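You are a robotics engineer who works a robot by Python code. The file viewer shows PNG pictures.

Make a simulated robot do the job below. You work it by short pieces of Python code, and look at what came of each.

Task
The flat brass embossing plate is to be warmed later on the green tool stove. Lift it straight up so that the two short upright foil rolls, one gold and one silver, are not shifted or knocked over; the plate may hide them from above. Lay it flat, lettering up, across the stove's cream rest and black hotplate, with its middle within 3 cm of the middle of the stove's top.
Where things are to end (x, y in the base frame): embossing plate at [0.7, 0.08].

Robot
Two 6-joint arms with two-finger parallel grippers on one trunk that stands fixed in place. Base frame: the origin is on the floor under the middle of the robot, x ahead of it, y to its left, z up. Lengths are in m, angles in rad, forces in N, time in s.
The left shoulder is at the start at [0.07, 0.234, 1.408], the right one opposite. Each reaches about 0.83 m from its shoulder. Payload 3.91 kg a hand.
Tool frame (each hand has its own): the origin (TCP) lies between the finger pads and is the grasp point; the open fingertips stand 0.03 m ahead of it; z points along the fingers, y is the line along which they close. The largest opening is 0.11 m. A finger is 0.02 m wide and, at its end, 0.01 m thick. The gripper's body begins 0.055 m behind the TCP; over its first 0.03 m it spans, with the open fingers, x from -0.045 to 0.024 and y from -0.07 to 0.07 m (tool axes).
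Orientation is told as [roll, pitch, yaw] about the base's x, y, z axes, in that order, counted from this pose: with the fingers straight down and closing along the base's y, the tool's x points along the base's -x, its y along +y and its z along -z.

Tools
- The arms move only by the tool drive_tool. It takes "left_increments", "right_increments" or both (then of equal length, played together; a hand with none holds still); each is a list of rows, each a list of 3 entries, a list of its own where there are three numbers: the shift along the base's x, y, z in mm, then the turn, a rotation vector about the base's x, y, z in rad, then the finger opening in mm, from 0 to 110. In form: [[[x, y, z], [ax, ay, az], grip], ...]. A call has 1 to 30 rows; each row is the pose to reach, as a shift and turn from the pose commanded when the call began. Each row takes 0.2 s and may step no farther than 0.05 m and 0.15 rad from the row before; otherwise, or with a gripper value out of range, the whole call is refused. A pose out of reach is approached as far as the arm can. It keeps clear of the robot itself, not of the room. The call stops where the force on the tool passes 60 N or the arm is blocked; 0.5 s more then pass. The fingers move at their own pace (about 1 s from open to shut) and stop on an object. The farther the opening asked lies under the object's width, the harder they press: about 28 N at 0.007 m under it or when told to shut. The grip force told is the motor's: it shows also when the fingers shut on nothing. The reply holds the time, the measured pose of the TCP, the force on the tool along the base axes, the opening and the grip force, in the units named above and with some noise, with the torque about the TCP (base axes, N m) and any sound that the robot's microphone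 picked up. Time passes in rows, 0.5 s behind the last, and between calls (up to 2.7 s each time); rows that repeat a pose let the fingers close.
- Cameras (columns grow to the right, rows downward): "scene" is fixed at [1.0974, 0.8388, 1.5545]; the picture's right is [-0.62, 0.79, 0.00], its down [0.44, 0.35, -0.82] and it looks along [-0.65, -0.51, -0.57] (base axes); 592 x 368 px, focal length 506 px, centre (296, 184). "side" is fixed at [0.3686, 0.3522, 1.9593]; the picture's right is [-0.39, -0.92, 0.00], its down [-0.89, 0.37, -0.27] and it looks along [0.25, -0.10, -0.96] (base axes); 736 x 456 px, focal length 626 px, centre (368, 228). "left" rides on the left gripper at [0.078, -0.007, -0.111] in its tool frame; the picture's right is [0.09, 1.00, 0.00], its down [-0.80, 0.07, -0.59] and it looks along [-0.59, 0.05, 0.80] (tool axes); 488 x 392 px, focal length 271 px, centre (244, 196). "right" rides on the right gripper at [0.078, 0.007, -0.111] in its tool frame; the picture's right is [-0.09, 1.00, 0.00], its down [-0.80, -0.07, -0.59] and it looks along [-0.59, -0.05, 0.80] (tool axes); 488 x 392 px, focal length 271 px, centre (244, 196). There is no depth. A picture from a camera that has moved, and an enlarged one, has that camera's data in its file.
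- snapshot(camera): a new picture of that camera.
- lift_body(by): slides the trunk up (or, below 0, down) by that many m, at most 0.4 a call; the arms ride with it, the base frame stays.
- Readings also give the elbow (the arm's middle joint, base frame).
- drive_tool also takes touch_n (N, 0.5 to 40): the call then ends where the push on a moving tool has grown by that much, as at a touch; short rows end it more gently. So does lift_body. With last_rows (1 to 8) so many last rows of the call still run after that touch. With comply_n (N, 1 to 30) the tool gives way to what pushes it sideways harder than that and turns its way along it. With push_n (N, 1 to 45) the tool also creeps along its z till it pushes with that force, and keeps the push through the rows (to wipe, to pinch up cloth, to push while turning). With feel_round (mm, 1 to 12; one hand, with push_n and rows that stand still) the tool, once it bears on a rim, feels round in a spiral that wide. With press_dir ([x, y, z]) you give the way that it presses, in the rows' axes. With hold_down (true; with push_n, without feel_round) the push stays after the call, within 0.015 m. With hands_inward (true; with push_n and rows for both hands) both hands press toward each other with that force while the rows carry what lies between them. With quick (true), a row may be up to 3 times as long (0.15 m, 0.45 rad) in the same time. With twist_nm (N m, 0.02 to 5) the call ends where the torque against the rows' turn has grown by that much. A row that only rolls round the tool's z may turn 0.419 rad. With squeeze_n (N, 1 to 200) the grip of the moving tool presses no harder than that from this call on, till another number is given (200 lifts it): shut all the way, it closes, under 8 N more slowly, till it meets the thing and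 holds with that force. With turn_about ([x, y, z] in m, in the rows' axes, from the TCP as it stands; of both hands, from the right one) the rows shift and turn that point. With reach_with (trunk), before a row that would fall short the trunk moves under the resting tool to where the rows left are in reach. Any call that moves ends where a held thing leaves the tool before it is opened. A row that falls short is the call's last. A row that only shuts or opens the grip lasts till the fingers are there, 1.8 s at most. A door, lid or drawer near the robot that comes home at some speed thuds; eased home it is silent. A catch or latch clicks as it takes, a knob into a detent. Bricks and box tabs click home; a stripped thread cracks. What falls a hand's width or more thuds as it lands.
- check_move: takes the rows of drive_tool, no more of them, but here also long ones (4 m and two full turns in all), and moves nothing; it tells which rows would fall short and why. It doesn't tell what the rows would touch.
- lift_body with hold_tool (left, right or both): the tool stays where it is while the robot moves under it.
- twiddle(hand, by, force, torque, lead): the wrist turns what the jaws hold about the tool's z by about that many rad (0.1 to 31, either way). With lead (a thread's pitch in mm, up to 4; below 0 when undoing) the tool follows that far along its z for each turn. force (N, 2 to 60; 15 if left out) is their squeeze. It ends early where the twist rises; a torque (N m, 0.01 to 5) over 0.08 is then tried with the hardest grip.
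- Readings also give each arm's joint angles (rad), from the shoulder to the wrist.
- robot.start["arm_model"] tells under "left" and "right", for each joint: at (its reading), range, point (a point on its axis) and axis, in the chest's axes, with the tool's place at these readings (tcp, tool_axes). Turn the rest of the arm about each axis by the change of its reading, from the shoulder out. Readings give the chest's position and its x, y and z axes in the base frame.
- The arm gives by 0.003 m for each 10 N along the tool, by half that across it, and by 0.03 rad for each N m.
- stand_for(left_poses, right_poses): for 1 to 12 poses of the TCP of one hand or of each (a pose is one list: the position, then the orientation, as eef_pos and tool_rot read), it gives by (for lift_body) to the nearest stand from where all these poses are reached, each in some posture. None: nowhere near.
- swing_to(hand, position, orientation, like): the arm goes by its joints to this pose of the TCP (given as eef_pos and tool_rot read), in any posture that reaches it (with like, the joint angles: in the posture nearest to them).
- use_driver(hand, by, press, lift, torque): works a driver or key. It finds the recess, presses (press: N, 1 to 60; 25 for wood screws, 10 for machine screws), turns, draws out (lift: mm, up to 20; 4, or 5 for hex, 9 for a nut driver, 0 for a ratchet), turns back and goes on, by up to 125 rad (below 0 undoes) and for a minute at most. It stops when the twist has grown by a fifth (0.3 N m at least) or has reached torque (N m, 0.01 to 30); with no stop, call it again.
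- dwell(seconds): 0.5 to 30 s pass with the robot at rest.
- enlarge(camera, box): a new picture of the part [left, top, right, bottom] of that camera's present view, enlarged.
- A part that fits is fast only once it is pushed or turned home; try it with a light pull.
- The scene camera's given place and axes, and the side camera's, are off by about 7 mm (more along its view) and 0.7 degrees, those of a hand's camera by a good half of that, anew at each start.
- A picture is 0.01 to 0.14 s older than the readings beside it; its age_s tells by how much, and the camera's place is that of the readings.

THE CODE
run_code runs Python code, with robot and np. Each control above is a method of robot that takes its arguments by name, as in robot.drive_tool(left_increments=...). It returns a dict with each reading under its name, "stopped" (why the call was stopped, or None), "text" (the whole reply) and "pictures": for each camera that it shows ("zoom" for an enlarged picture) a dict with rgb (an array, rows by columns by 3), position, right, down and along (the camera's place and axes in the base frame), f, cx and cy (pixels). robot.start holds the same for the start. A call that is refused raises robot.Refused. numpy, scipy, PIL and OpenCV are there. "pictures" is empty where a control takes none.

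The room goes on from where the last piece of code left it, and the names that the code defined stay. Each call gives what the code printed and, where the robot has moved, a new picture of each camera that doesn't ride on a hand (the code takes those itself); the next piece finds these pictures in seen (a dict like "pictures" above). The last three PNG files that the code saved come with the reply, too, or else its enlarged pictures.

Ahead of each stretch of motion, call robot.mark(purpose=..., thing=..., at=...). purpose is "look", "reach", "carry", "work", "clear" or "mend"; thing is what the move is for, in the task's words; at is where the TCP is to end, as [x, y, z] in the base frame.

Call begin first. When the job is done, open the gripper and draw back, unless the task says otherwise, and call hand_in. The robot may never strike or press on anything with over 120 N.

Request:
begin()

```text
The code runs in /workdir/runs/start0.
time: 0.0
left_eef_pos: [0.3003, 0.6713, 1.1098]
left_tool_rot: [-0.004, 0.002, 0.001]
left_force: [-0.2, -0.2, 0.0]
left_wrist_torque: [0.05, 0.03, -0.02]
left_width: 0.1101
left_grasp_force: 0.1
left_joint angles: [-0.635, 1.737, 0.0, 1.482, 1.85, -0.979, -0.283]
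left_elbow: [0.0658, 0.5818, 1.4585]
right_eef_pos: [0.5868, 0.0328, 1.1137]
right_tool_rot: [0.0, 0.001, 0.0]
right_force: [0.0, -0.9, -0.4]
right_wrist_torque: [0.0, -0.02, 0.0]
right_width: 0.1098
right_grasp_force: 0.0
right_joint angles: [0.909, -0.353, 0.0, 1.115, -0.145, -1.99, 0.408]
right_elbow: [0.334, -0.0797, 1.2045]
trunk travel left (down, up): [-0.9, 0.04]
chest position: [0.0043, 0.0045, 1.4048]
chest axes: [[1.0, 0.0, -0.0034], [0.0, 1.0, -0.0032], [0.0034, 0.0032, 1.0]]
at 0 s; pictures: scene, side
```

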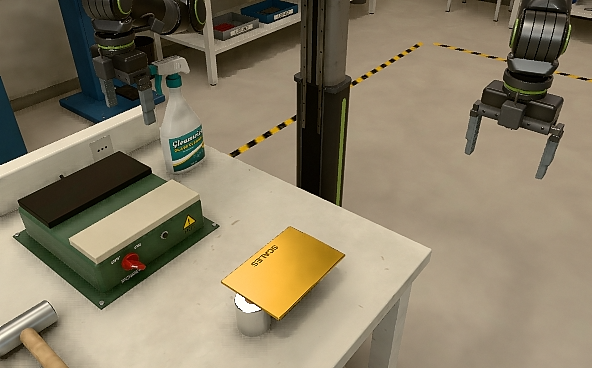

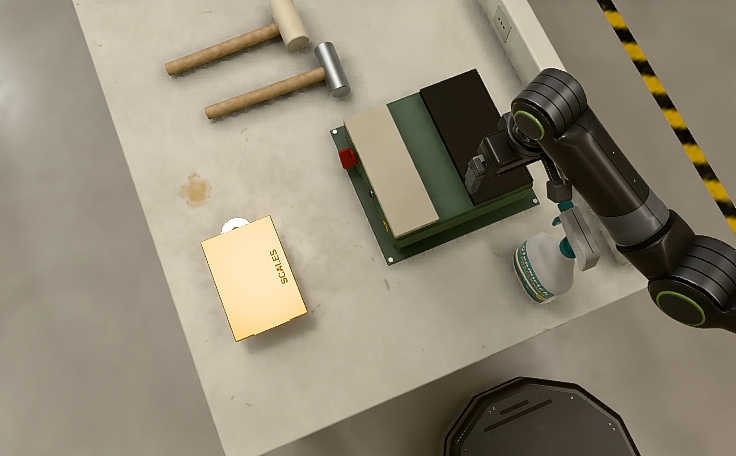

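```python
from PIL import Image
import os
print(robot.start.keys())
print(robot.start['arm_model'])
def save(p,name):
    Image.fromarray(np.asarray(p['rgb']).astype(np.uint8)).save(name)
r1=robot.enlarge(camera='scene',box=[205,210,365,350]); z1=r1['pictures']['zoom']; save(z1,'z1.png')
r2=robot.enlarge(camera='side',box=[180,200,330,360]); z2=r2['pictures']['zoom']; save(z2,'z2.png')
for z in (z1,z2): print({k:(v if k!='rgb' else v.shape) for k,v in z.items()})
print(r1['text'])
```

```text
dict_keys(['stopped', 'text', 'time', 'left_eef_pos', 'left_tool_rot', 'left_force', 'left_wrist_torque', 'left_width', 'left_grasp_force', 'left_joint angles', 'left_elbow', 'right_eef_pos', 'right_tool_rot', 'right_force', 'right_wrist_torque', 'right_width', 'right_grasp_force', 'right_joint angles', 'right_elbow', 'trunk travel left (down, up)', 'chest position', 'chest axes', 'pictures', 'arm_model'])
{'left': {'at': [-0.63495, 1.73643, 0.0, 1.48231, 1.85075, -0.97896, -0.28327], 'range': [[-1.15192, 2.96706], [-0.40143, 2.56563], [0.0, 0.0], [0.03491, 2.51327], [-2.86234, 2.86234], [-2.00713, 2.00713], [-3.00197, 3.00197]], 'point': [[0.0752, 0.1605, 0.001], [0.0649, 0.2296, 0.0044], [0.0596, 0.3327, 0.0237], [0.0634, 0.5762, 0.0573], [0.1351, 0.6173, 0.0107], [0.2928, 0.6636, -0.0984], [0.293, 0.6638, -0.1534]], 'axis': [[0.0009, -0.9681, -0.2505], [0.8071, 0.1486, -0.5715], [0.0, 0.0, 0.0], [-0.5883, 0.1194, -0.7998], [-0.7994, -0.2348, 0.553], [0.2796, -0.9601, -0.0035], [-0.0047, -0.005, 1.0]], 'slides': [False, False, False, False, False, False, False], 'tcp': [0.2937, 0.6645, -0.2884], 'tool_axes': [[-1.0, -0.0002, -0.0047], [-0.0002, 1.0, 0.005], [0.0047, 0.005, -1.0]]}, 'right': {'at': [0.90949, -0.35186, 0.0, 1.11527, -0.14486, -1.9895, 0.40858], 'range': [[-1.15192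, 2.96706], [-0.40143, 2.56563], [0.0, 0.0], [0.03491, 2.51327], [-2.86234, 2.86234], [-2.00713, 2.00713], [-3.00197, 3.00197]], 'point': [[0.0752, -0.1695, -0.0001], [0.0889, -0.2379, 0.0062], [0.1574, -0.1932, -0.0596], [0.3295, -0.0852, -0.1979], [0.4135, -0.0458, -0.1776], [0.5784, 0.0252, -0.0961], [0.5787, 0.0256, -0.1511]], 'axis': [[-0.0008, -0.9697, 0.2443], [-0.6116, -0.1928, -0.7673], [0.0, 0.0, 0.0], [0.4472, -0.8843, -0.1343], [0.8364, 0.3602, 0.4132], [0.3968, -0.9179, -0.0029], [0.0055, 0.0056, -1.0]], 'slides': [False, False, False, False, False, False, False], 'tcp': [0.5795, 0.0263, -0.2861], 'tool_axes': [[-1.0, 0.0006, -0.0055], [0.0006, 1.0, 0.0056], [0.0055, 0.0056, -1.0]]}}
{'position': array([1.0974, 0.8388, 1.5545]), 'right': array([-0.6193,  0.7852,  0.    ]), 'down': array([ 0.4445,  0.3506, -0.8243]), 'along': array([-0.6472, -0.5105, -0.5661]), 'f': 1328.8, 'cx': 324.9, 'cy': -68.3, 'age_s': 0.124, 'rgb': (368, 592, 3)}
{'position': array([0.3686, 0.3522, 1.9593]), 'right': array([-0.3876, -0.9218,  0.    ]), 'down': array([-0.8878,  0.3733, -0.2691]), 'along': array([ 0.248 , -0.1043, -0.9631]), 'f': 1785.3, 'cx': 690.0, 'cy': 79.8, 'age_s': 0.119, 'rgb': (456, 736, 3)}
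2.63 times; it has an f, cx and cy of its own
at 0 s; pictures: z1.png, z2.png
```

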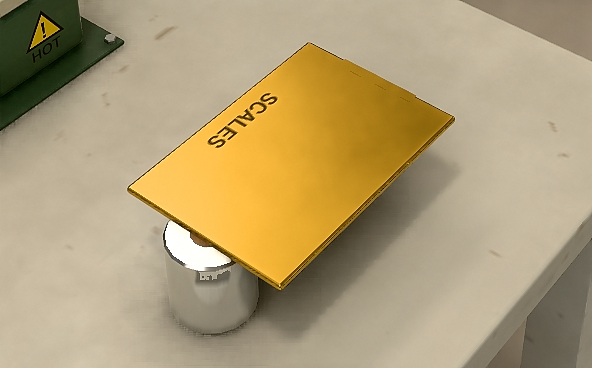

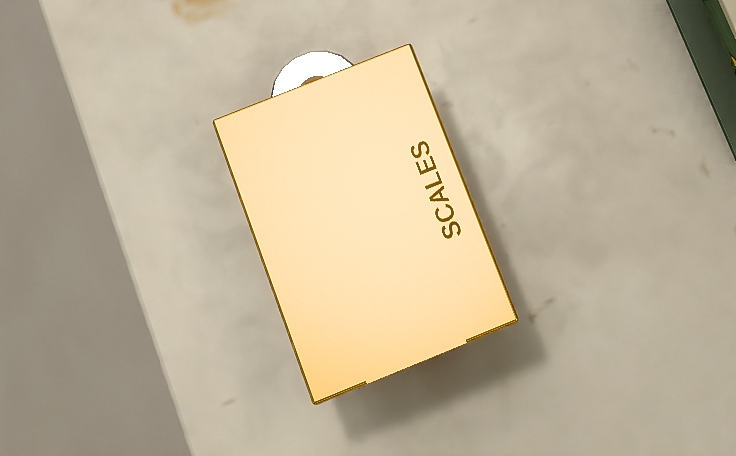

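```python
def ray(p,u,v):
    d=np.array(p['along'])+np.array(p['right'])*(u-p['cx'])/p['f']+np.array(p['down'])*(v-p['cy'])/p['f']
    return np.array(p['position']),d/np.linalg.norm(d)
def tri(*obs):
    A=np.zeros((3,3));b=np.zeros(3);R=[]
    for p,u,v in obs:
        o,d=ray(p,u,v);M=np.eye(3)-np.outer(d,d);A+=M;b+=M@o;R.append((o,M))
    x=np.linalg.solve(A,b)
    return x,[round(float(np.linalg.norm(M@(x-o))),4) for o,M in R]
def onz(p,u,v,z):
    o,d=ray(p,u,v);return o+d*(z-o[2])/d[2]
def proj(p,x):
    d=np.array(x)-p['position'];w=d@p['along']
    return np.array([p['cx']+p['f']*(d@p['right'])/w,p['cy']+p['f']*(d@p['down'])/w])
np.set_printoptions(precision=4,suppress=True)
P={}
for n,a,b in [('A',(128,188),(410,44)),('B',(281,286),(214,121)),('C',(454,117),(314,403)),('D',(308,43),(517,319))]:
    P[n],e=tri((z1,*a),(z2,*b));print(n,P[n],e)
for a,b in ['AB','BC','CD','DA']: print(a,b,np.linalg.norm(P[a]-P[b]))
print(sum(P.values())/4)
r=robot.enlarge(camera='scene',box=[0,140,230,320]); z3=r['pictures']['zoom']; save(z3,'z3.png')
r=robot.enlarge(camera='side',box=[320,55,550,275]); z4=r['pictures']['zoom']; save(z4,'z4.png')
r=robot.enlarge(camera='scene',box=[215,270,305,345]); z5=r['pictures']['zoom']; save(z5,'z5.png')
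```

```text
A [0.7113 0.3839 0.9609] [0.0032, 0.0032]
B [0.7113 0.5052 0.9593] [0.0023, 0.0023]
C [0.5359 0.5057 0.9631] [0.0018, 0.0018]
D [0.5363 0.3848 0.9641] [0.0029, 0.0029]
A B 0.12132211380906507
B C 0.17545619200076787
C D 0.1208821139369192
D A 0.17504546109794994
[0.6237 0.4449 0.9619]
at 0 s; pictures: z3.png, z4.png, z5.png
```

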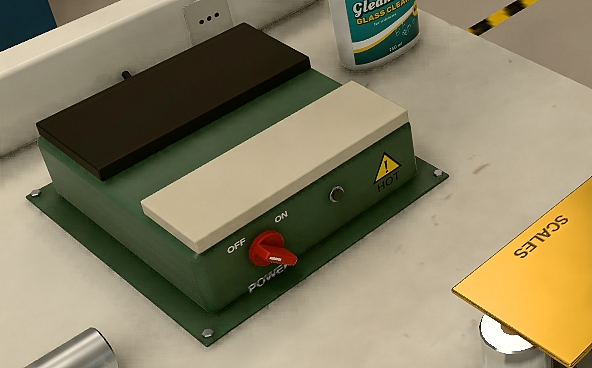

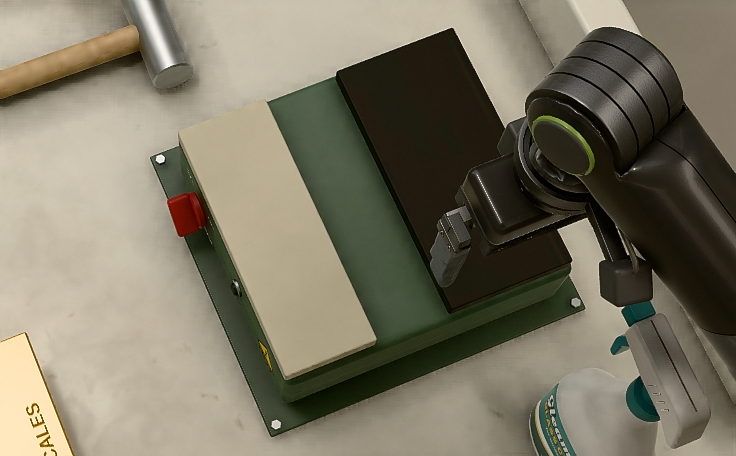

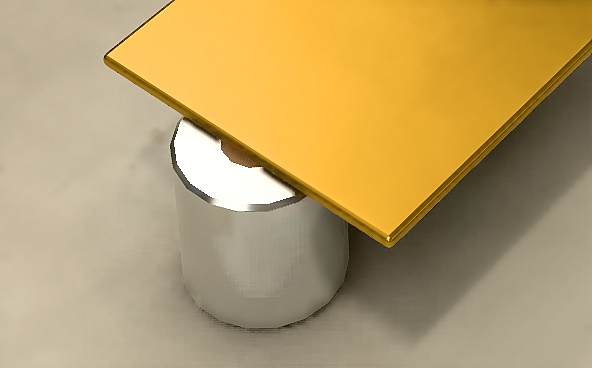

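```python
S={}
for n,a,b in [('cream x+y+',(195,243),(179,131)),('cream x+y-',(141,201),(264,100)),('cream x-y+',(408,110),(285,376)),('cream x-y-',(352,81),(376,341)),
 ('black x+y+',(99,168),(337,71)),('black x+y-',(37,123),(453,28)),('black x-y+',(309,56),(450,308)),('black x-y-',(245,22),(571,262)),
 ('base x+y+',(207,346),(150,156)),('base x-y+',(449,176),(271,437)),('bolt',(208,333),(160,159)),('bolt2',(438,172),(276,425))]:
    S[n],e=tri((z3,*a),(z4,*b));print(n,S[n],e)
sc=robot.start['pictures']['scene'];sd=robot.start['pictures']['side']
r=robot.enlarge(camera='scene',box=[280,215,360,285]); z6=r['pictures']['zoom']; save(z6,'z6.png')
r=robot.enlarge(camera='side',box=[220,290,320,360]); z7=r['pictures']['zoom']; save(z7,'z7.png')
r=robot.snapshot(camera='left'); l0=r['pictures']['left']; save(l0,'l0.png')
```

```text
cream x+y+ [0.8176 0.2063 0.9851] [0.0045, 0.0045]
cream x+y- [0.8165 0.1307 0.9875] [0.0059, 0.0059]
cream x-y+ [0.5914 0.2097 0.9905] [0.0042, 0.0042]
cream x-y- [0.591  0.1321 0.9901] [0.0056, 0.0056]
black x+y+ [0.8161 0.0653 0.9899] [0.0057, 0.0057]
black x+y- [ 0.8158 -0.041   0.9893] [0.0062, 0.0062]
black x-y+ [0.5921 0.0687 0.9943] [0.0055, 0.0055]
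black x-y- [ 0.5908 -0.0369  0.9938] [0.0068, 0.0068]
base x+y+ [0.8426 0.2274 0.9019] [0.0038, 0.0038]
base x-y+ [0.5671 0.229  0.9053] [0.0041, 0.0041]
bolt [0.8351 0.2204 0.906 ] [0.0044, 0.0044]
bolt2 [0.5739 0.2216 0.911 ] [0.0044, 0.0044]
at 0 s; pictures: z6.png, z7.png, l0.png
```

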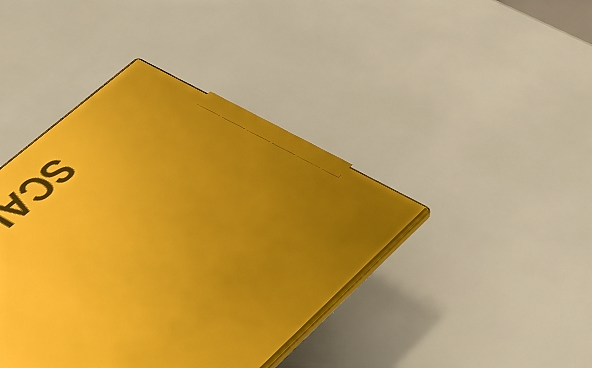

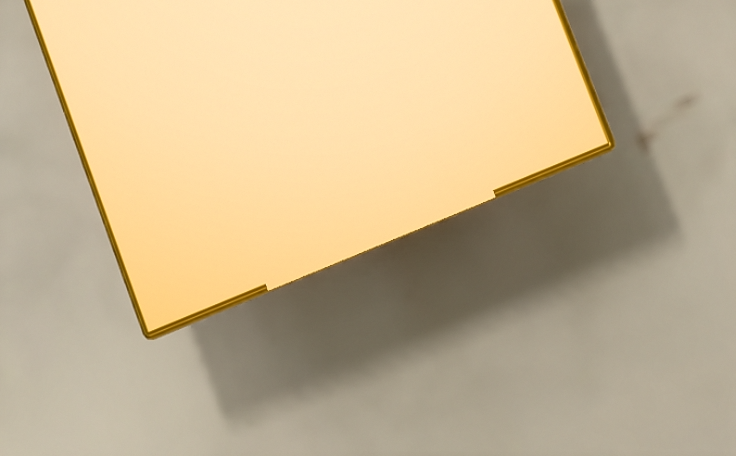

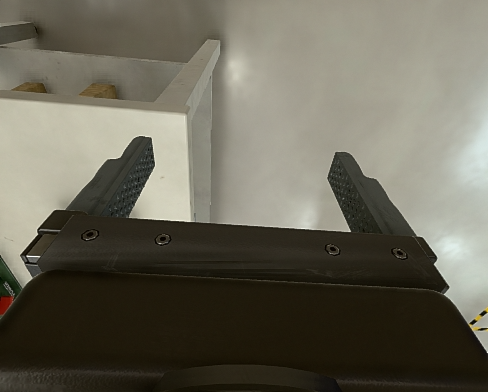

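```python
r=robot.enlarge(camera='scene',box=[440,30,592,190]); z8=r['pictures']['zoom']; save(z8,'z8.png')
r=robot.enlarge(camera='scene',box=[60,0,220,135]); z9=r['pictures']['zoom']; save(z9,'z9.png')
r=robot.snapshot(camera='right'); r0=r['pictures']['right']; save(r0,'r0.png')
for z in (0.895,0.90,0.905):
    print(z,'corner',onz(sc,431,250,z),'edge',onz(sc,335,368,z),onz(sc,232,157,z),'side',onz(sd,226,456,z),onz(sd,46,0,z),onz(sd,283,456,z),onz(sd,645,287,z))
```

```text
0.895 corner [0.3588 0.5892 0.895 ] edge [0.6914 0.5934 0.895 ] [0.3489 0.0447 0.895 ] side [0.3814 0.5935 0.895 ] [1.3163 0.6397 0.895 ] [0.346  0.5093 0.895 ] [ 0.361  -0.1612  0.895 ]
0.9 corner [0.3644 0.591  0.9   ] edge [0.6945 0.5953 0.9   ] [0.3546 0.0507 0.9   ] side [0.3813 0.5923 0.9   ] [1.3119 0.6383 0.9   ] [0.3461 0.5086 0.9   ] [ 0.3611 -0.1587  0.9   ]
0.905 corner [0.37   0.5929 0.905 ] edge [0.6976 0.5971 0.905 ] [0.3602 0.0567 0.905 ] side [0.3812 0.5912 0.905 ] [1.3074 0.637  0.905 ] [0.3462 0.5079 0.905 ] [ 0.3611 -0.1563  0.905 ]
at 0 s; pictures: z8.png, z9.png, r0.png
```

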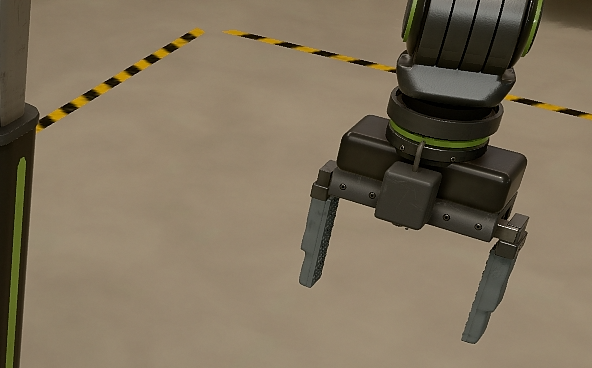

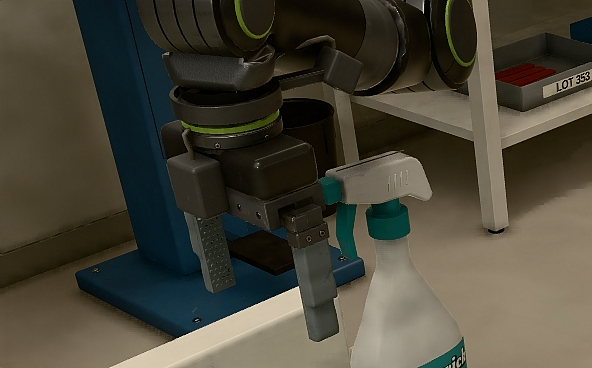

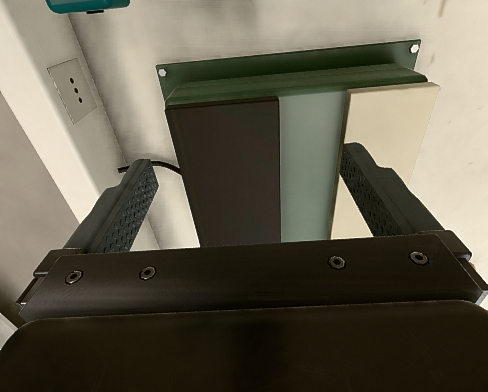

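```python
from scipy.spatial.transform import Rotation as Rot
import cv2
R0=np.diag([-1.,1,-1])
def Rtool(rpy): return Rot.from_euler('xyz',rpy).as_matrix()@R0
st=robot.start
pl=np.array(st['left_eef_pos']);Rl=Rtool(st['left_tool_rot'])
pr=np.array(st['right_eef_pos']);Rr=Rtool(st['right_tool_rot'])
r=robot.enlarge(camera='scene',box=[465,60,575,185]); z10=r['pictures']['zoom']
def over(p,pos,R,name,s=2):
    im=cv2.resize(np.asarray(p['rgb']).astype(np.uint8),None,fx=s,fy=s,interpolation=cv2.INTER_CUBIC)
    im=(255*(im/255.)**0.6).astype(np.uint8)
    def L(a,b,c):
        A=proj(p,pos+R@np.array(a))*s;B=proj(p,pos+R@np.array(b))*s
        cv2.line(im,tuple(int(v) for v in A),tuple(int(v) for v in B),c,1)
    for z in (-0.055,-0.085):
        c=[(-0.02,-0.07,z),(-0.02,0.07,z),(0.024,0.07,z),(0.024,-0.07,z)]
        for i in range(4):L(c[i],c[(i+1)%4],(255,0,0))
    for y in (-0.055,0.055):
        L((-.01,y,.03),(.01,y,.03),(0,255,0));L((-.01,y,.03),(-.01,y,-.055),(0,255,0))
    L((0,0,0),(0,0,-0.19),(0,0,255))
    Image.fromarray(im).save(name)
over(z10,pl,Rl,'a.png');over(z9,pr,Rr,'b.png');over(l0,pl,Rl,'c.png')
```

```text
at 0 s; pictures: a.png, b.png, c.png
```

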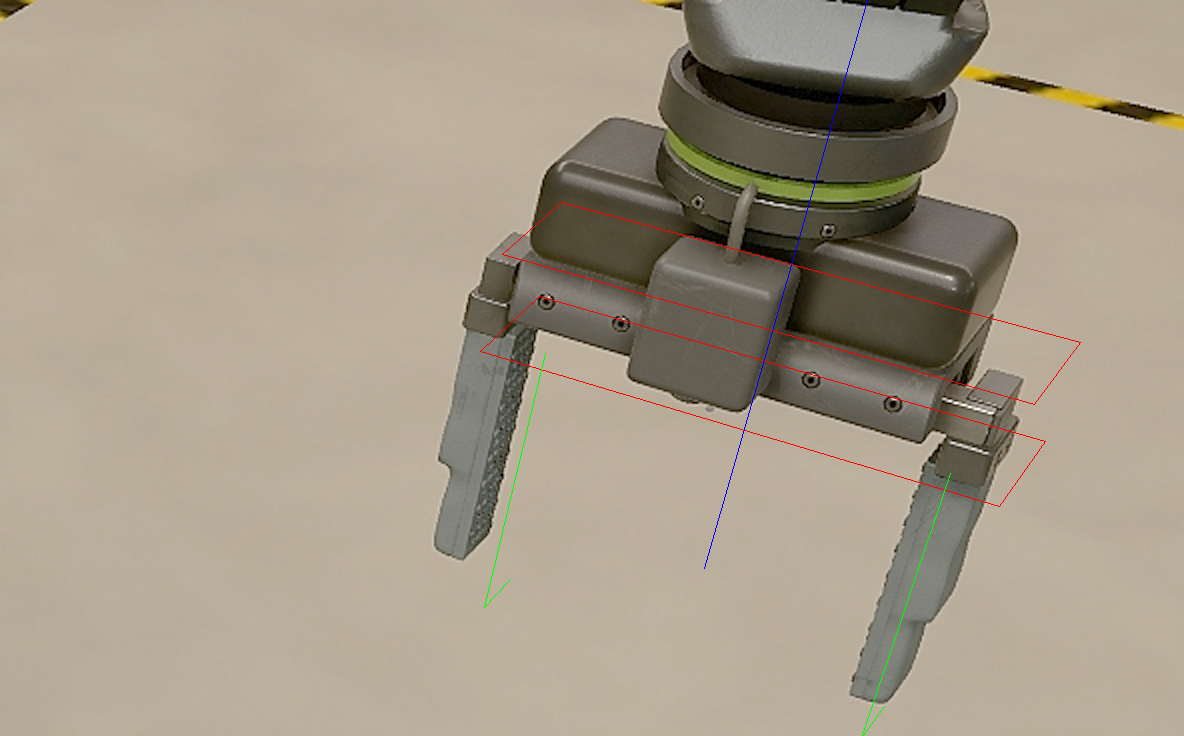

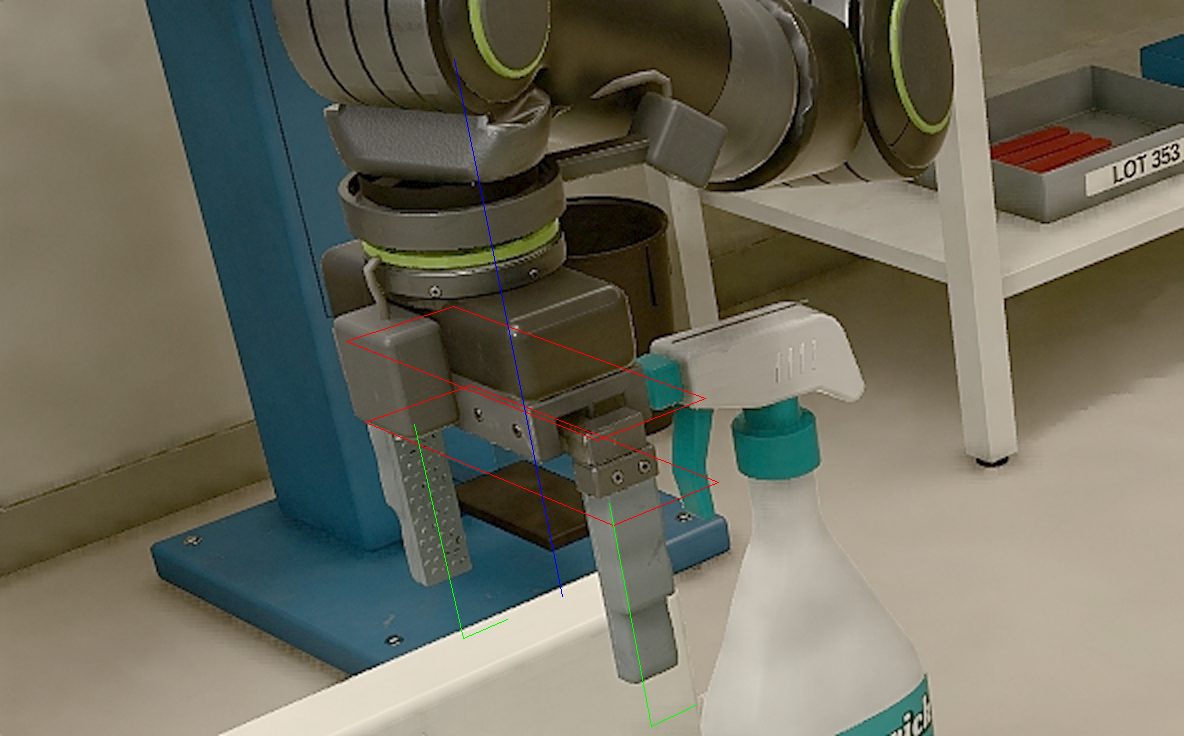

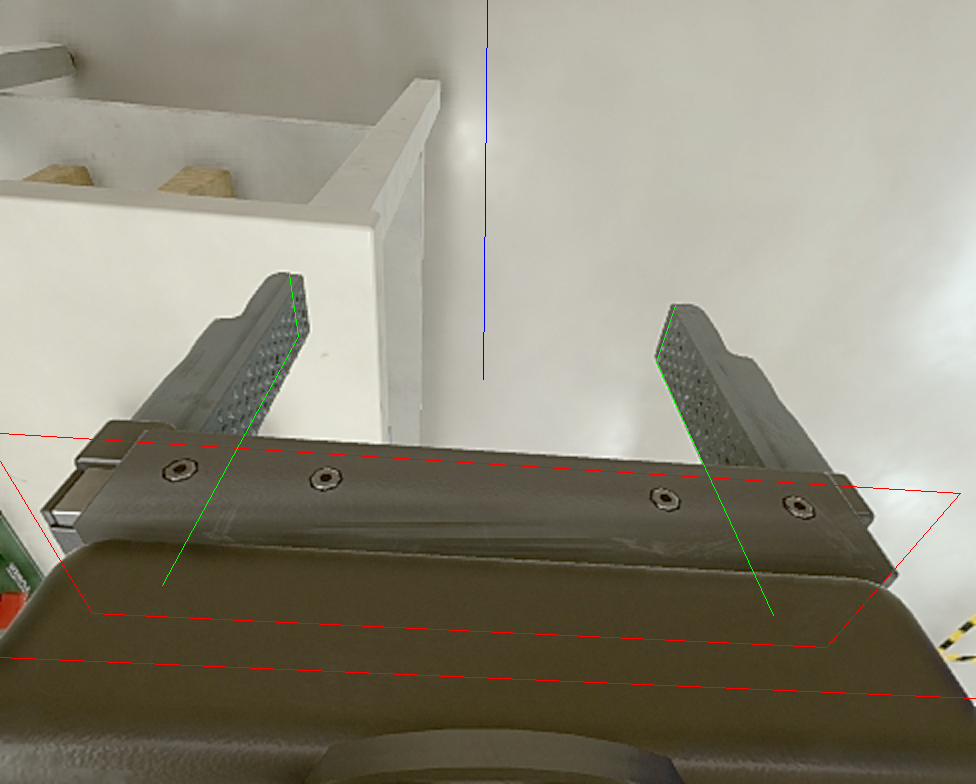

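```python
def zoom(cam,box,name=None,s=2,g=0.7):
    p=robot.enlarge(camera=cam,box=box)['pictures']['zoom']
    if name: show(p,name,s,g)
    return p
def show(p,name,s=2,g=0.7):
    im=cv2.resize(np.asarray(p['rgb']).astype(np.uint8),None,fx=s,fy=s,interpolation=cv2.INTER_CUBIC)
    im=(255*(im/255.)**g).astype(np.uint8); Image.fromarray(im).save(name)
za=zoom('right',[140,20,460,200],'a.png')
zb=zoom('scene',[5,185,125,310],'b.png')
zc=zoom('side',[375,160,545,270],'c.png')
```

```text
at 0 s; pictures: a.png, b.png, c.png
```

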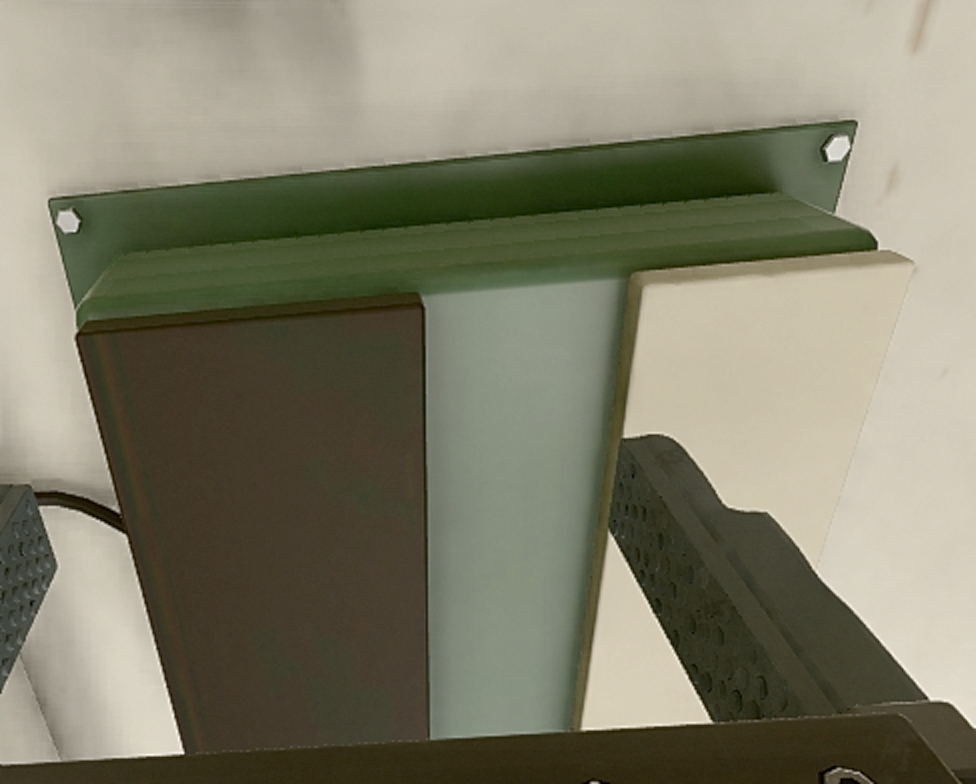

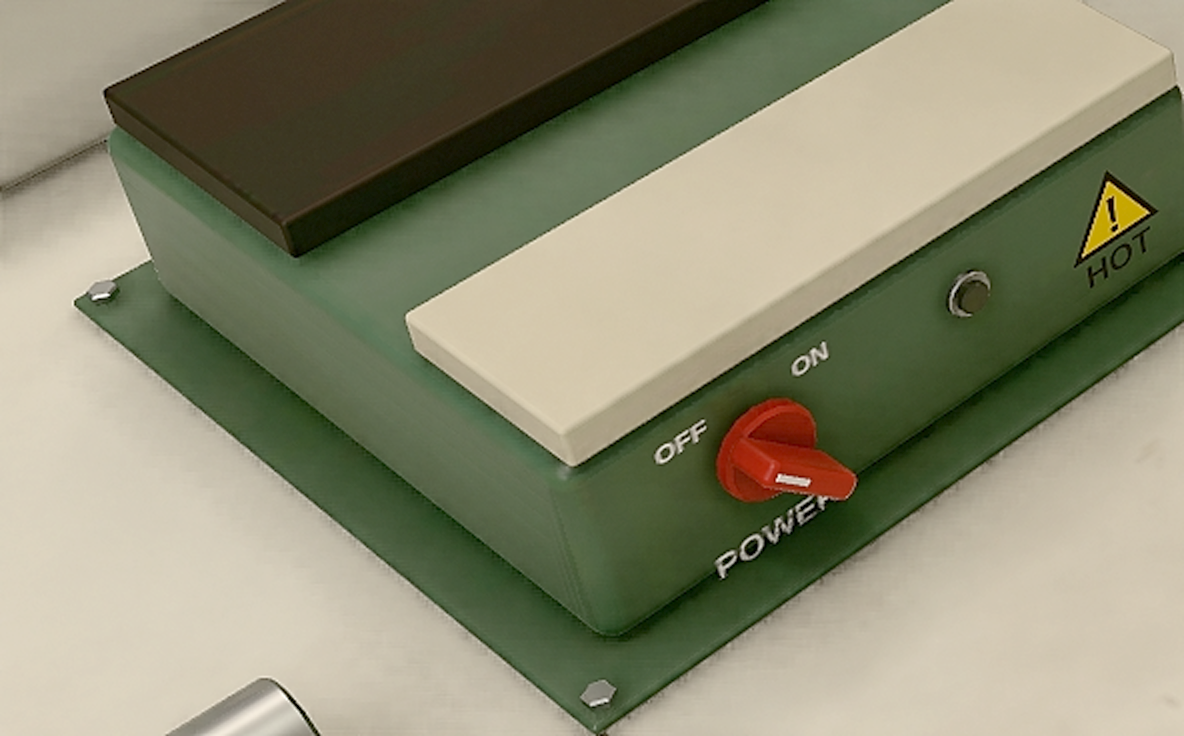

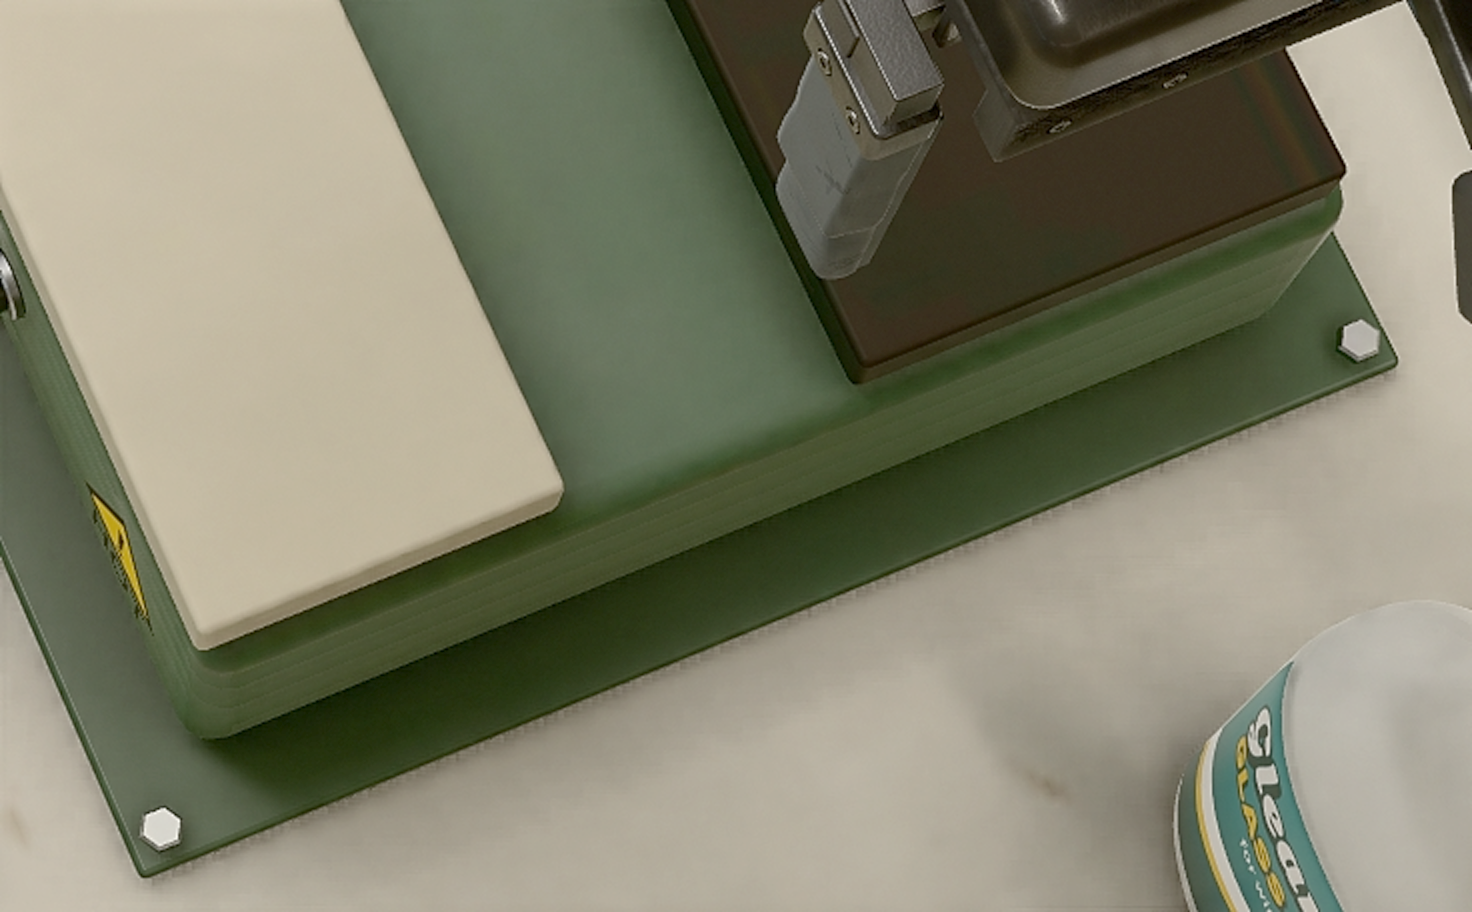

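```python
from scipy.optimize import least_squares
par0=dict(xs=.022,y1=.024,y2=.044,zs=-.065,xf=.006,yf=.07,zf=-.05,
 sx=.70,sy=.08,syaw=0,sz=.99,sh=.012,hl=.113,c1=.123,c0=.046,b1=-.018,b0=-.123,bx=.131,by=.137,bz=.908,
 px=.62,py=.44,pyaw=0,pz=.96,pl=.0875,pw=.06)
for c in ('scene','side','left','right'):
    for i in range(6): par0[f'{c}{i}']=0.
def camc(q,c,p):
    B=np.array([p['right'],p['down'],p['along']]).T
    d=np.array([q[f'{c}{i}'] for i in range(6)])
    B2=B@Rot.from_rotvec(d[3:]).as_matrix()
    o=dict(p);o.update(position=p['position']+B@d[:3],right=B2[:,0],down=B2[:,1],along=B2[:,2]);return o
def rz(a): return Rot.from_euler('z',a).as_matrix()
def stv(sxn,yk,low=0): return lambda q: np.array([q['sx'],q['sy'],q['sz']-low*q['sh']])+rz(q['syaw'])@[sxn*q['hl'],q[yk],0]
def bolt(a,b): return lambda q: np.array([q['sx'],q['sy'],q['bz']])+rz(q['syaw'])@[a*q['bx'],b*q['by'],0]
def plc(a,b): return lambda q: np.array([q['px'],q['py'],q['pz']])+rz(q['pyaw'])@[a*q['pl'],b*q['pw'],0]
HL=(pl,Rl);HR=(pr,Rr)
def scr(H,a,b,k): return lambda q: H[0]+H[1]@[a*q['xs'],b*q[k],q['zs']]
def fsc(H,a,b): return lambda q: H[0]+H[1]@[a*q['xf'],b*q['yf'],q['zf']]
def tip(H,a,b,w=.11): return lambda q: H[0]+H[1]@[a*.01,b*w/2,.03]
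OBS=[]
def add(c,p,s,L,sig=0.5):
    f0={'scene':506,'side':626,'left':271,'right':271}[c]
    for f,u,v in L: OBS.append((c,p,f,(u+.5)/s,(v+.5)/s,sig*p['f']/f0))
add('scene',z10,2,[(scr(HL,-1,-1,'y2'),546,301),(scr(HL,-1,-1,'y1'),621,324),(scr(HL,-1,1,'y1'),811,380),(scr(HL,-1,1,'y2'),892,404),(tip(HL,-1,-1),463,558),(tip(HL,-1,1),851,692)])
add('scene',z9,2,[(scr(HR,-1,1,'y1'),478,414),(scr(HR,-1,1,'y2'),517,430),(fsc(HR,-1,1),617,477),(fsc(HR,1,1),644,467),(tip(HR,-1,-1),426,585),(tip(HR,1,-1),470,570)])
add('left',l0,2,[(scr(HL,1,-1,'y2'),180,469),(scr(HL,1,-1,'y1'),326,478),(scr(HL,1,1,'y1'),665,498),(scr(HL,1,1,'y2'),798,507),(tip(HL,1,-1),302,275),(tip(HL,-1,-1),309,328),(tip(HL,1,1),670,305),(tip(HL,-1,1),656,356)],1)
add('right',r0,1,[(scr(HR,1,-1,'y2'),74,277),(scr(HR,1,-1,'y1'),149,273),(scr(HR,1,1,'y1'),337,262),(scr(HR,1,1,'y2'),420,259),(tip(HR,1,-1),151,160),(tip(HR,-1,-1),158,185),(tip(HR,1,1),344,144),(tip(HR,-1,1),339,171)],1)
add('side',zc,2,[(fsc(HR,-1,1),824,61),(fsc(HR,1,1),852,120),(scr(HR,1,1,'y2'),1059,127),(scr(HR,1,1,'y1'),1174,81)])
add('right',za,2,[(bolt(-1,-1),68,221),(bolt(-1,1),836,148),(stv(-1,'b0'),78,336),(stv(-1,'b1'),423,307),(stv(-1,'c0'),640,286),(stv(-1,'c1'),914,264),(stv(-1,'b1',1),418,293),(stv(-1,'c0',1),632,272),(stv(-1,'c1',1),893,250)],.7)
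add('side',zc,2,[(bolt(-1,1),161,828),(bolt(-1,-1),1359,340),(stv(-1,'c1'),203,630),(stv(-1,'c0'),563,490),(stv(-1,'b1'),866,366),(stv(-1,'b0'),1345,174),(stv(-1,'c1',1),202,651),(stv(-1,'c0',1),556,511),(stv(-1,'b1',1),857,384)])
add('scene',zb,2,[(bolt(1,1),598,690),(bolt(1,-1),103,288),(stv(1,'c1'),567,432),(stv(1,'c1',1),573,467),(stv(1,'c0'),406,316),(stv(1,'c0',1),413,351),(stv(1,'b1'),287,223),(stv(1,'b1',1),295,258),(stv(1,'b0'),104,92),(stv(-1,'c1'),1172,54)])
add('scene',z3,1,[(stv(-1,'c0'),352,81),(stv(-1,'b1'),309,56),(stv(-1,'b0'),245,22),(bolt(-1,1),438,172)],.7)
add('side',z4,1,[(stv(1,'c1'),179,131),(stv(1,'c0'),264,100),(stv(1,'b1'),337,71),(stv(1,'b0'),453,28),(bolt(1,1),160,159)],.7)
add('scene',z1,1,[(plc(1,-1),128,188),(plc(1,1),281,286),(plc(-1,1),454,117),(plc(-1,-1),308,43)])
add('side',z2,1,[(plc(1,-1),411,44),(plc(1,1),214,121),(plc(-1,1),314,403),(plc(-1,-1),517,319)])
def fit(q0):
    K=list(q0)
    def res(x):
        q=dict(zip(K,x));r=[];cache={}
        for c,p,f,u,v,s in OBS:
            if id(p) not in cache: cache[id(p)]=camc(q,c,p)
            r+=list((proj(cache[id(p)],f(q))-[u,v])/s)
        for c,k in (('scene',1),('side',1),('left',.55),('right',.55)):
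            r+=[q[f'{c}{i}']/(k*s) for i,s in enumerate([.005,.005,.008,.008,.008,.008])]
        return np.array(r)
    s=least_squares(res,[q0[k] for k in K],x_scale=.01,loss='soft_l1')
    sd_=np.sqrt(np.diag(np.linalg.pinv(s.jac.T@s.jac)))
    print('rms',np.sqrt(np.mean(s.fun**2)),'max',np.abs(s.fun).max())
    print('; '.join(f'{k} {v:.4f}±{e:.4f}' for k,v,e in zip(K,s.x,sd_)))
    return dict(zip(K,s.x)),s
Q,sol=fit(par0)
zd=zoom('scene',[150,50,220,180],'a.png')
ze=zoom('side',[500,190,620,315],'b.png')
zf=zoom('scene',[370,210,450,290],'c.png')
```

```text
rms 0.7007439128138906 max 2.8777058323595623
xs 0.0231±0.0005; y1 0.0249±0.0002; y2 0.0456±0.0004; zs -0.0630±0.0006; xf 0.0055±0.0004; yf 0.0711±0.0008; zf -0.0478±0.0010; sx 0.6996±0.0005; sy 0.0795±0.0009; syaw -0.0007±0.0029; sz 0.9670±0.0008; sh 0.0130±0.0007; hl 0.1141±0.0003; c1 0.1290±0.0007; c0 0.0505±0.0007; b1 -0.0162±0.0006; b0 -0.1235±0.0007; bx 0.1319±0.0004; by 0.1417±0.0005; bz 0.8858±0.0012; px 0.6178±0.0011; py 0.4493±0.0008; pyaw -0.0003±0.0042; pz 0.9420±0.0012; pl 0.0888±0.0004; pw 0.0616±0.0003; scene0 0.0076±0.0036; scene1 0.0024±0.0026; scene2 0.0092±0.0011; scene3 -0.0140±0.0029; scene4 0.0017±0.0034; scene5 -0.0023±0.0011; side0 0.0013±0.0029; side1 0.0029±0.0026; side2 -0.0044±0.0020; side3 -0.0040±0.0027; side4 0.0014±0.0029; side5 -0.0046±0.0032; left0 -0.0005±0.0004; left1 0.0014±0.0006; left2 -0.0081±0.0007; left3 -0.0027±0.0045; left4 -0.0021±0.0035; left5 -0.0011±0.0029; right0 -0.0021±0.0003; right1 -0.0034±0.0006; right2 0.0004±0.0007; right3 0.0048±0.0034; right4 0.0001±0.0027; right5 0.0004±0.0025
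at 0 s; pictures: a.png, b.png, c.png
```

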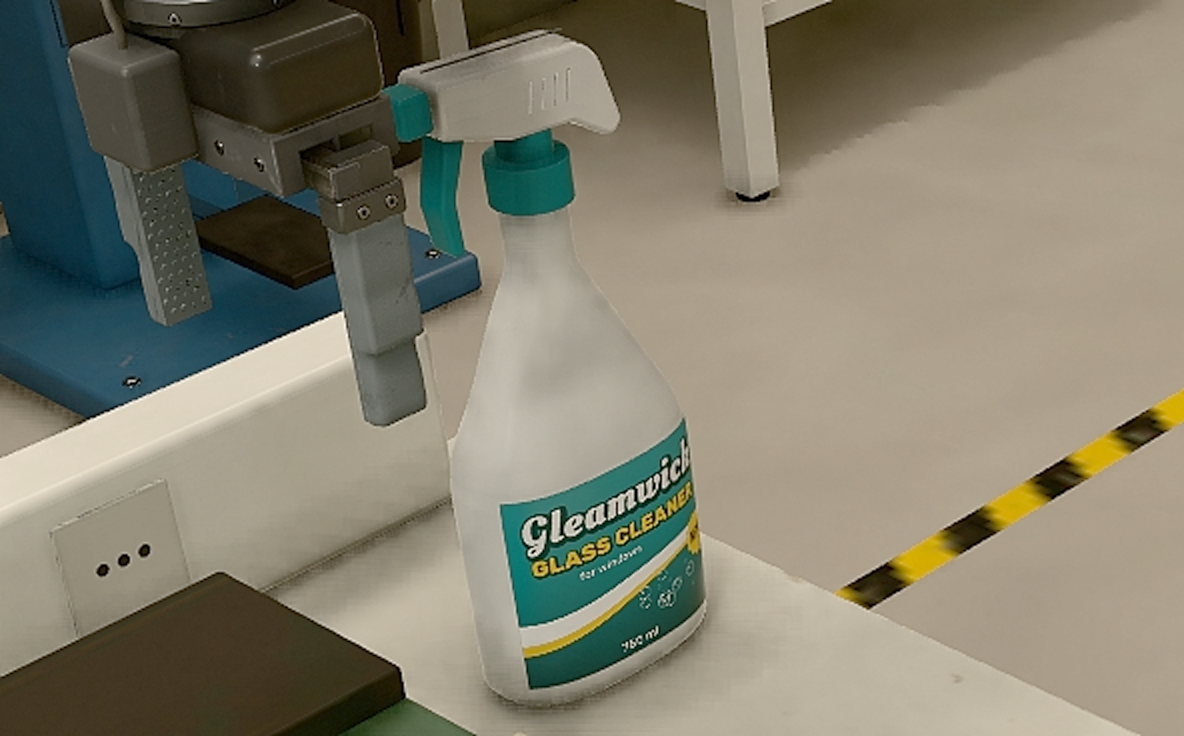

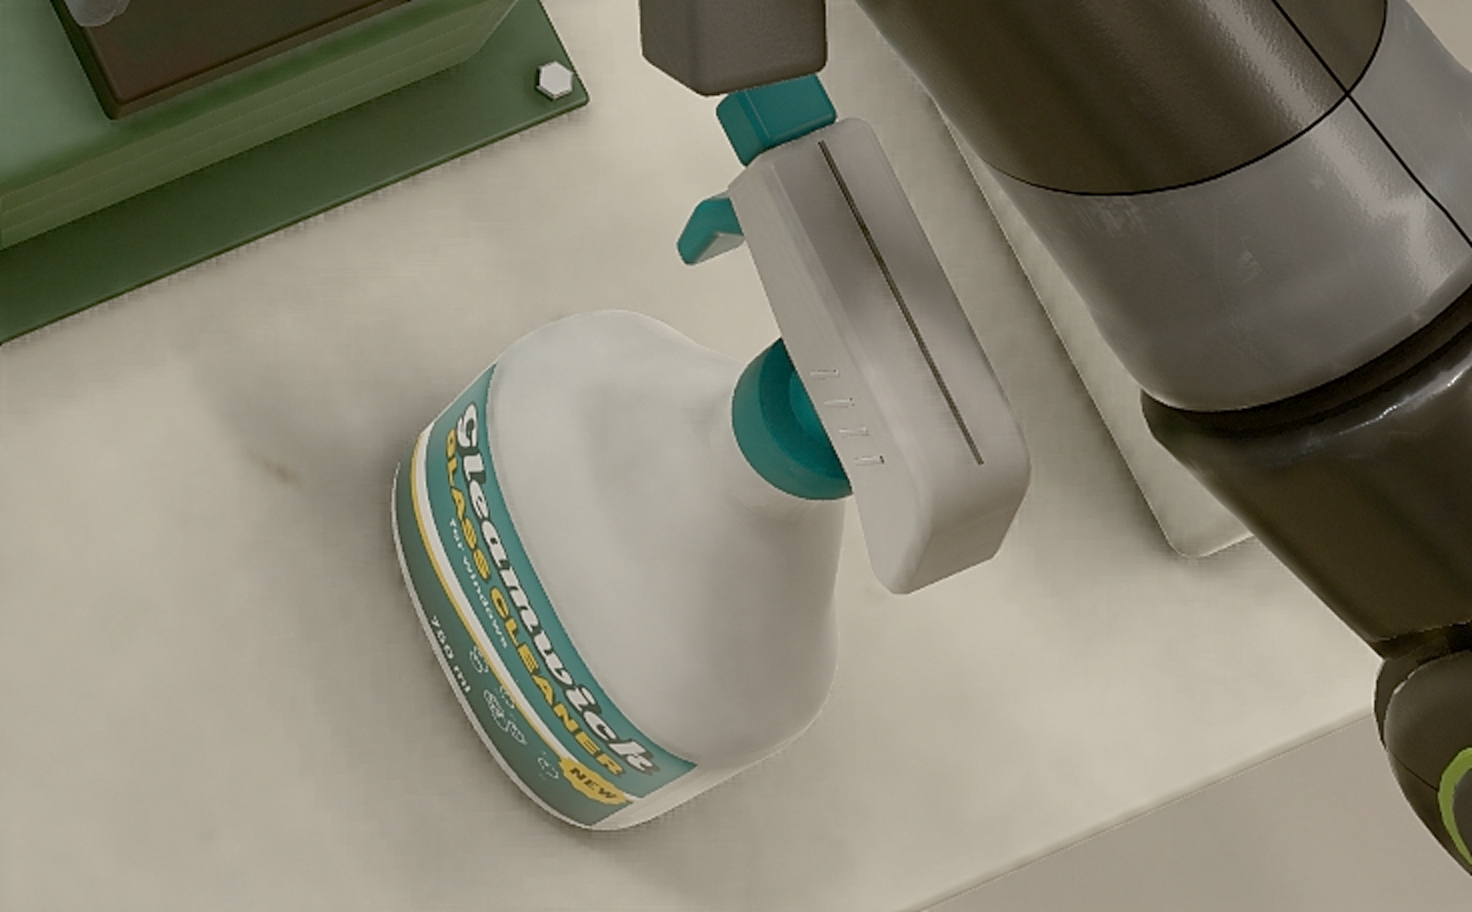

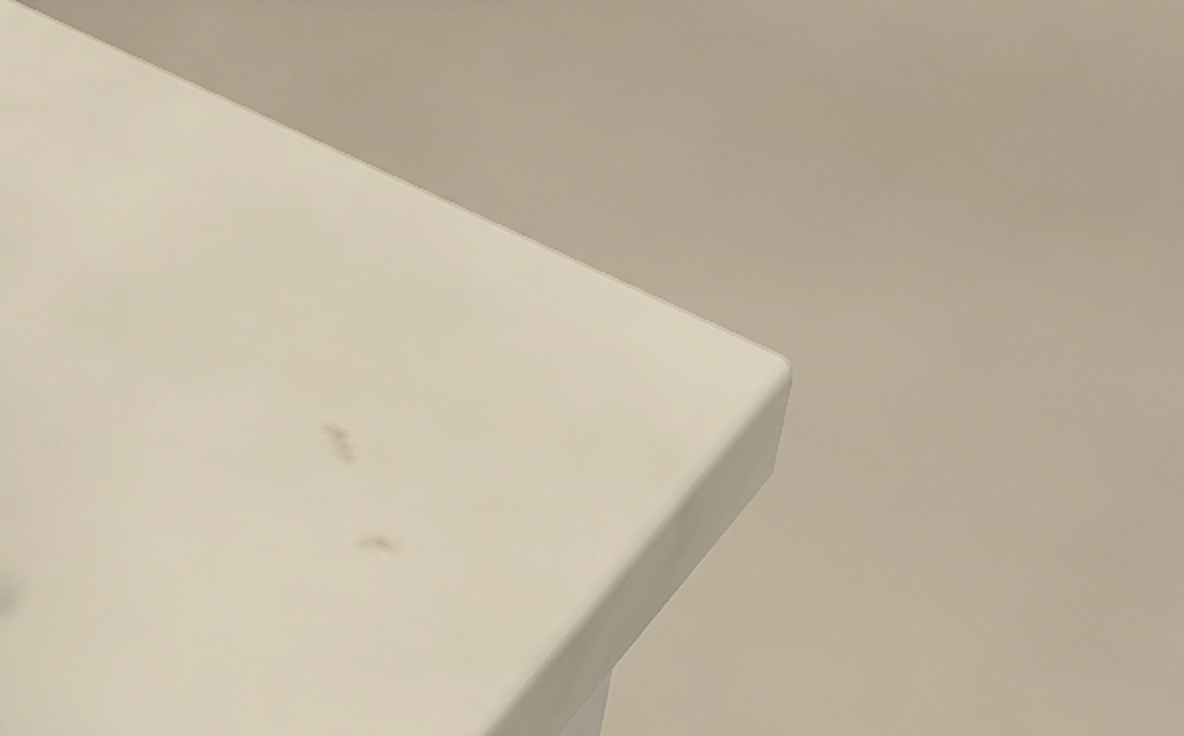

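```python
def C(c,p): return camc(Q,c,p)
def T2(*obs): return tri(*[(C(c,p),(u+.5)/s,(v+.5)/s) for c,p,s,u,v in obs])
print('table corner',T2(('scene',zf,2,789,366),('left',l0,2,373,226)))
print('bottle head',T2(('scene',zd,2,420,66),('side',ze,2,822,143)),T2(('scene',zd,2,560,28),('side',ze,2,981,463)))
print('750',T2(('scene',zd,2,640,640),('side',ze,2,452,650)))
print('label corner',T2(('scene',zd,2,500,504),('side',ze,2,497,364)))
print('stain',T2(('scene',z3,1,481,166),('side',zc,2,15,825),('right',za,2,920,35)))
for z in (.877,.88,.883):
    print(z,[onz(C('side',ze),u/2,v/2,z) for u,v in [(940,905),(1370,718)]],[onz(C('scene',zd),u/2,v/2,z) for u,v in [(710,533),(1130,733)]])
def onplane(p,u,v,o0,n):
    o,d=ray(p,u,v);return o+d*((o0-o)@n)/(d@n)
print('finger profile (tool)')
for u,v in [(623,438),(660,435),(680,445),(726,508),(768,513),(820,580),(850,610),(925,700)]:
    x=onplane(C('right',za),u/2,v/2,pr+Rr@[.01,0,0],Rr[:,0]);print(Rr.T@(x-pr))
print('rail/housing')
for u,v in [(920,441),(943,380),(512,320),(965,290),(950,365),(530,240),(545,180)]:
    x=onplane(C('scene',z10),u/2,v/2,pl+Rl@[-.023,0,0],Rl[:,0]);print(Rl.T@(x-pl))
print('wrist ring')
n=np.array(z10['position'])-pl;n[2]=0;n/=np.linalg.norm(n)
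for u,v in [(660,95),(955,125),(684,20),(988,30)]:
    x=onplane(C('scene',z10),u/2,v/2,pl,n);t=Rl.T@(x-pl);print(t,np.hypot(*t[:2]))
print('silver roll top',[onz(C('side',z2),u,v,.937) for u,v in [(272,96),(315,51),(353,65)]])
print([onz(C('scene',z5),u,v,.937) for u,v in [(171,150),(250,208),(302,196)]])
for z in (.877,.88,.883): print(z,[onz(C('scene',z5),u,v,z) for u,v in [(182,275),(262,328),(349,265)]])
zg=zoom('scene',[255,285,315,335],'a.png')
zh=zoom('scene',[480,0,592,110],'b.png',g=.5)
```

```text
table corner (array([0.3504, 0.5984, 0.8747]), [0.0006, 0.0006])
bottle head (array([ 0.4877, -0.0001,  1.1518]), [0.0002, 0.0002]) (array([ 0.4224, -0.0006,  1.1466]), [0.0002, 0.0002])
750 (array([0.4477, 0.0286, 0.8957]), [0.0008, 0.0008])
label corner (array([0.4957, 0.0153, 0.9782]), [0.0002, 0.0002])
stain (array([0.5515, 0.2491, 0.8926]), [0.0127, 0.027, 0.0201])
0.877 [array([ 0.3501, -0.0575,  0.877 ]), array([ 0.3503, -0.1742,  0.877 ])] [array([ 0.3478, -0.0366,  0.877 ]), array([0.3516, 0.2155, 0.877 ])]
0.88 [array([ 0.3501, -0.0564,  0.88  ]), array([ 0.3503, -0.1727,  0.88  ])] [array([ 0.3512, -0.0326,  0.88  ]), array([0.3549, 0.2183, 0.88  ])]
0.883 [array([ 0.3502, -0.0553,  0.883 ]), array([ 0.3503, -0.1713,  0.883 ])] [array([ 0.3545, -0.0287,  0.883 ]), array([0.3582, 0.2211, 0.883 ])]
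finger profile (tool)
[0.01   0.0555 0.0303]
[0.01   0.0622 0.0303]
[0.01   0.0642 0.0258]
[0.01   0.0636 0.0035]
[0.01   0.069  0.0012]
[ 0.01    0.0682 -0.0167]
[ 0.01    0.0688 -0.0236]
[ 0.01    0.0685 -0.0405]
rail/housing
[-0.023   0.0547 -0.0555]
[-0.023   0.0552 -0.0735]
[-0.023  -0.0543 -0.0547]
[-0.023   0.0534 -0.0984]
[-0.023   0.0557 -0.078 ]
[-0.023  -0.0546 -0.079 ]
[-0.023  -0.0544 -0.0968]
wrist ring
[-0.007  -0.0349 -0.121 ] 0.035610227158195985
[ 0.0075  0.0342 -0.1268] 0.03506073193894886
[-0.0067 -0.0339 -0.142 ] 0.03451750671438164
[ 0.0077  0.0347 -0.1523] 0.03559039453369738
silver roll top [array([0.7099, 0.475 , 0.937 ]), array([0.7264, 0.4421, 0.937 ]), array([0.7095, 0.4241, 0.937 ])]
[array([0.7195, 0.4293, 0.937 ]), array([0.7213, 0.4652, 0.937 ]), array([0.7075, 0.4748, 0.937 ])]
0.877 [array([0.7205, 0.4298, 0.877 ]), array([0.7198, 0.4653, 0.877 ]), array([0.6826, 0.4709, 0.877 ])]
0.88 [array([0.7221, 0.4316, 0.88  ]), array([0.7215, 0.4669, 0.88  ]), array([0.6844, 0.4725, 0.88  ])]
0.883 [array([0.7238, 0.4335, 0.883 ]), array([0.7231, 0.4686, 0.883 ]), array([0.6862, 0.4742, 0.883 ])]
at 0 s; pictures: a.png, b.png
```

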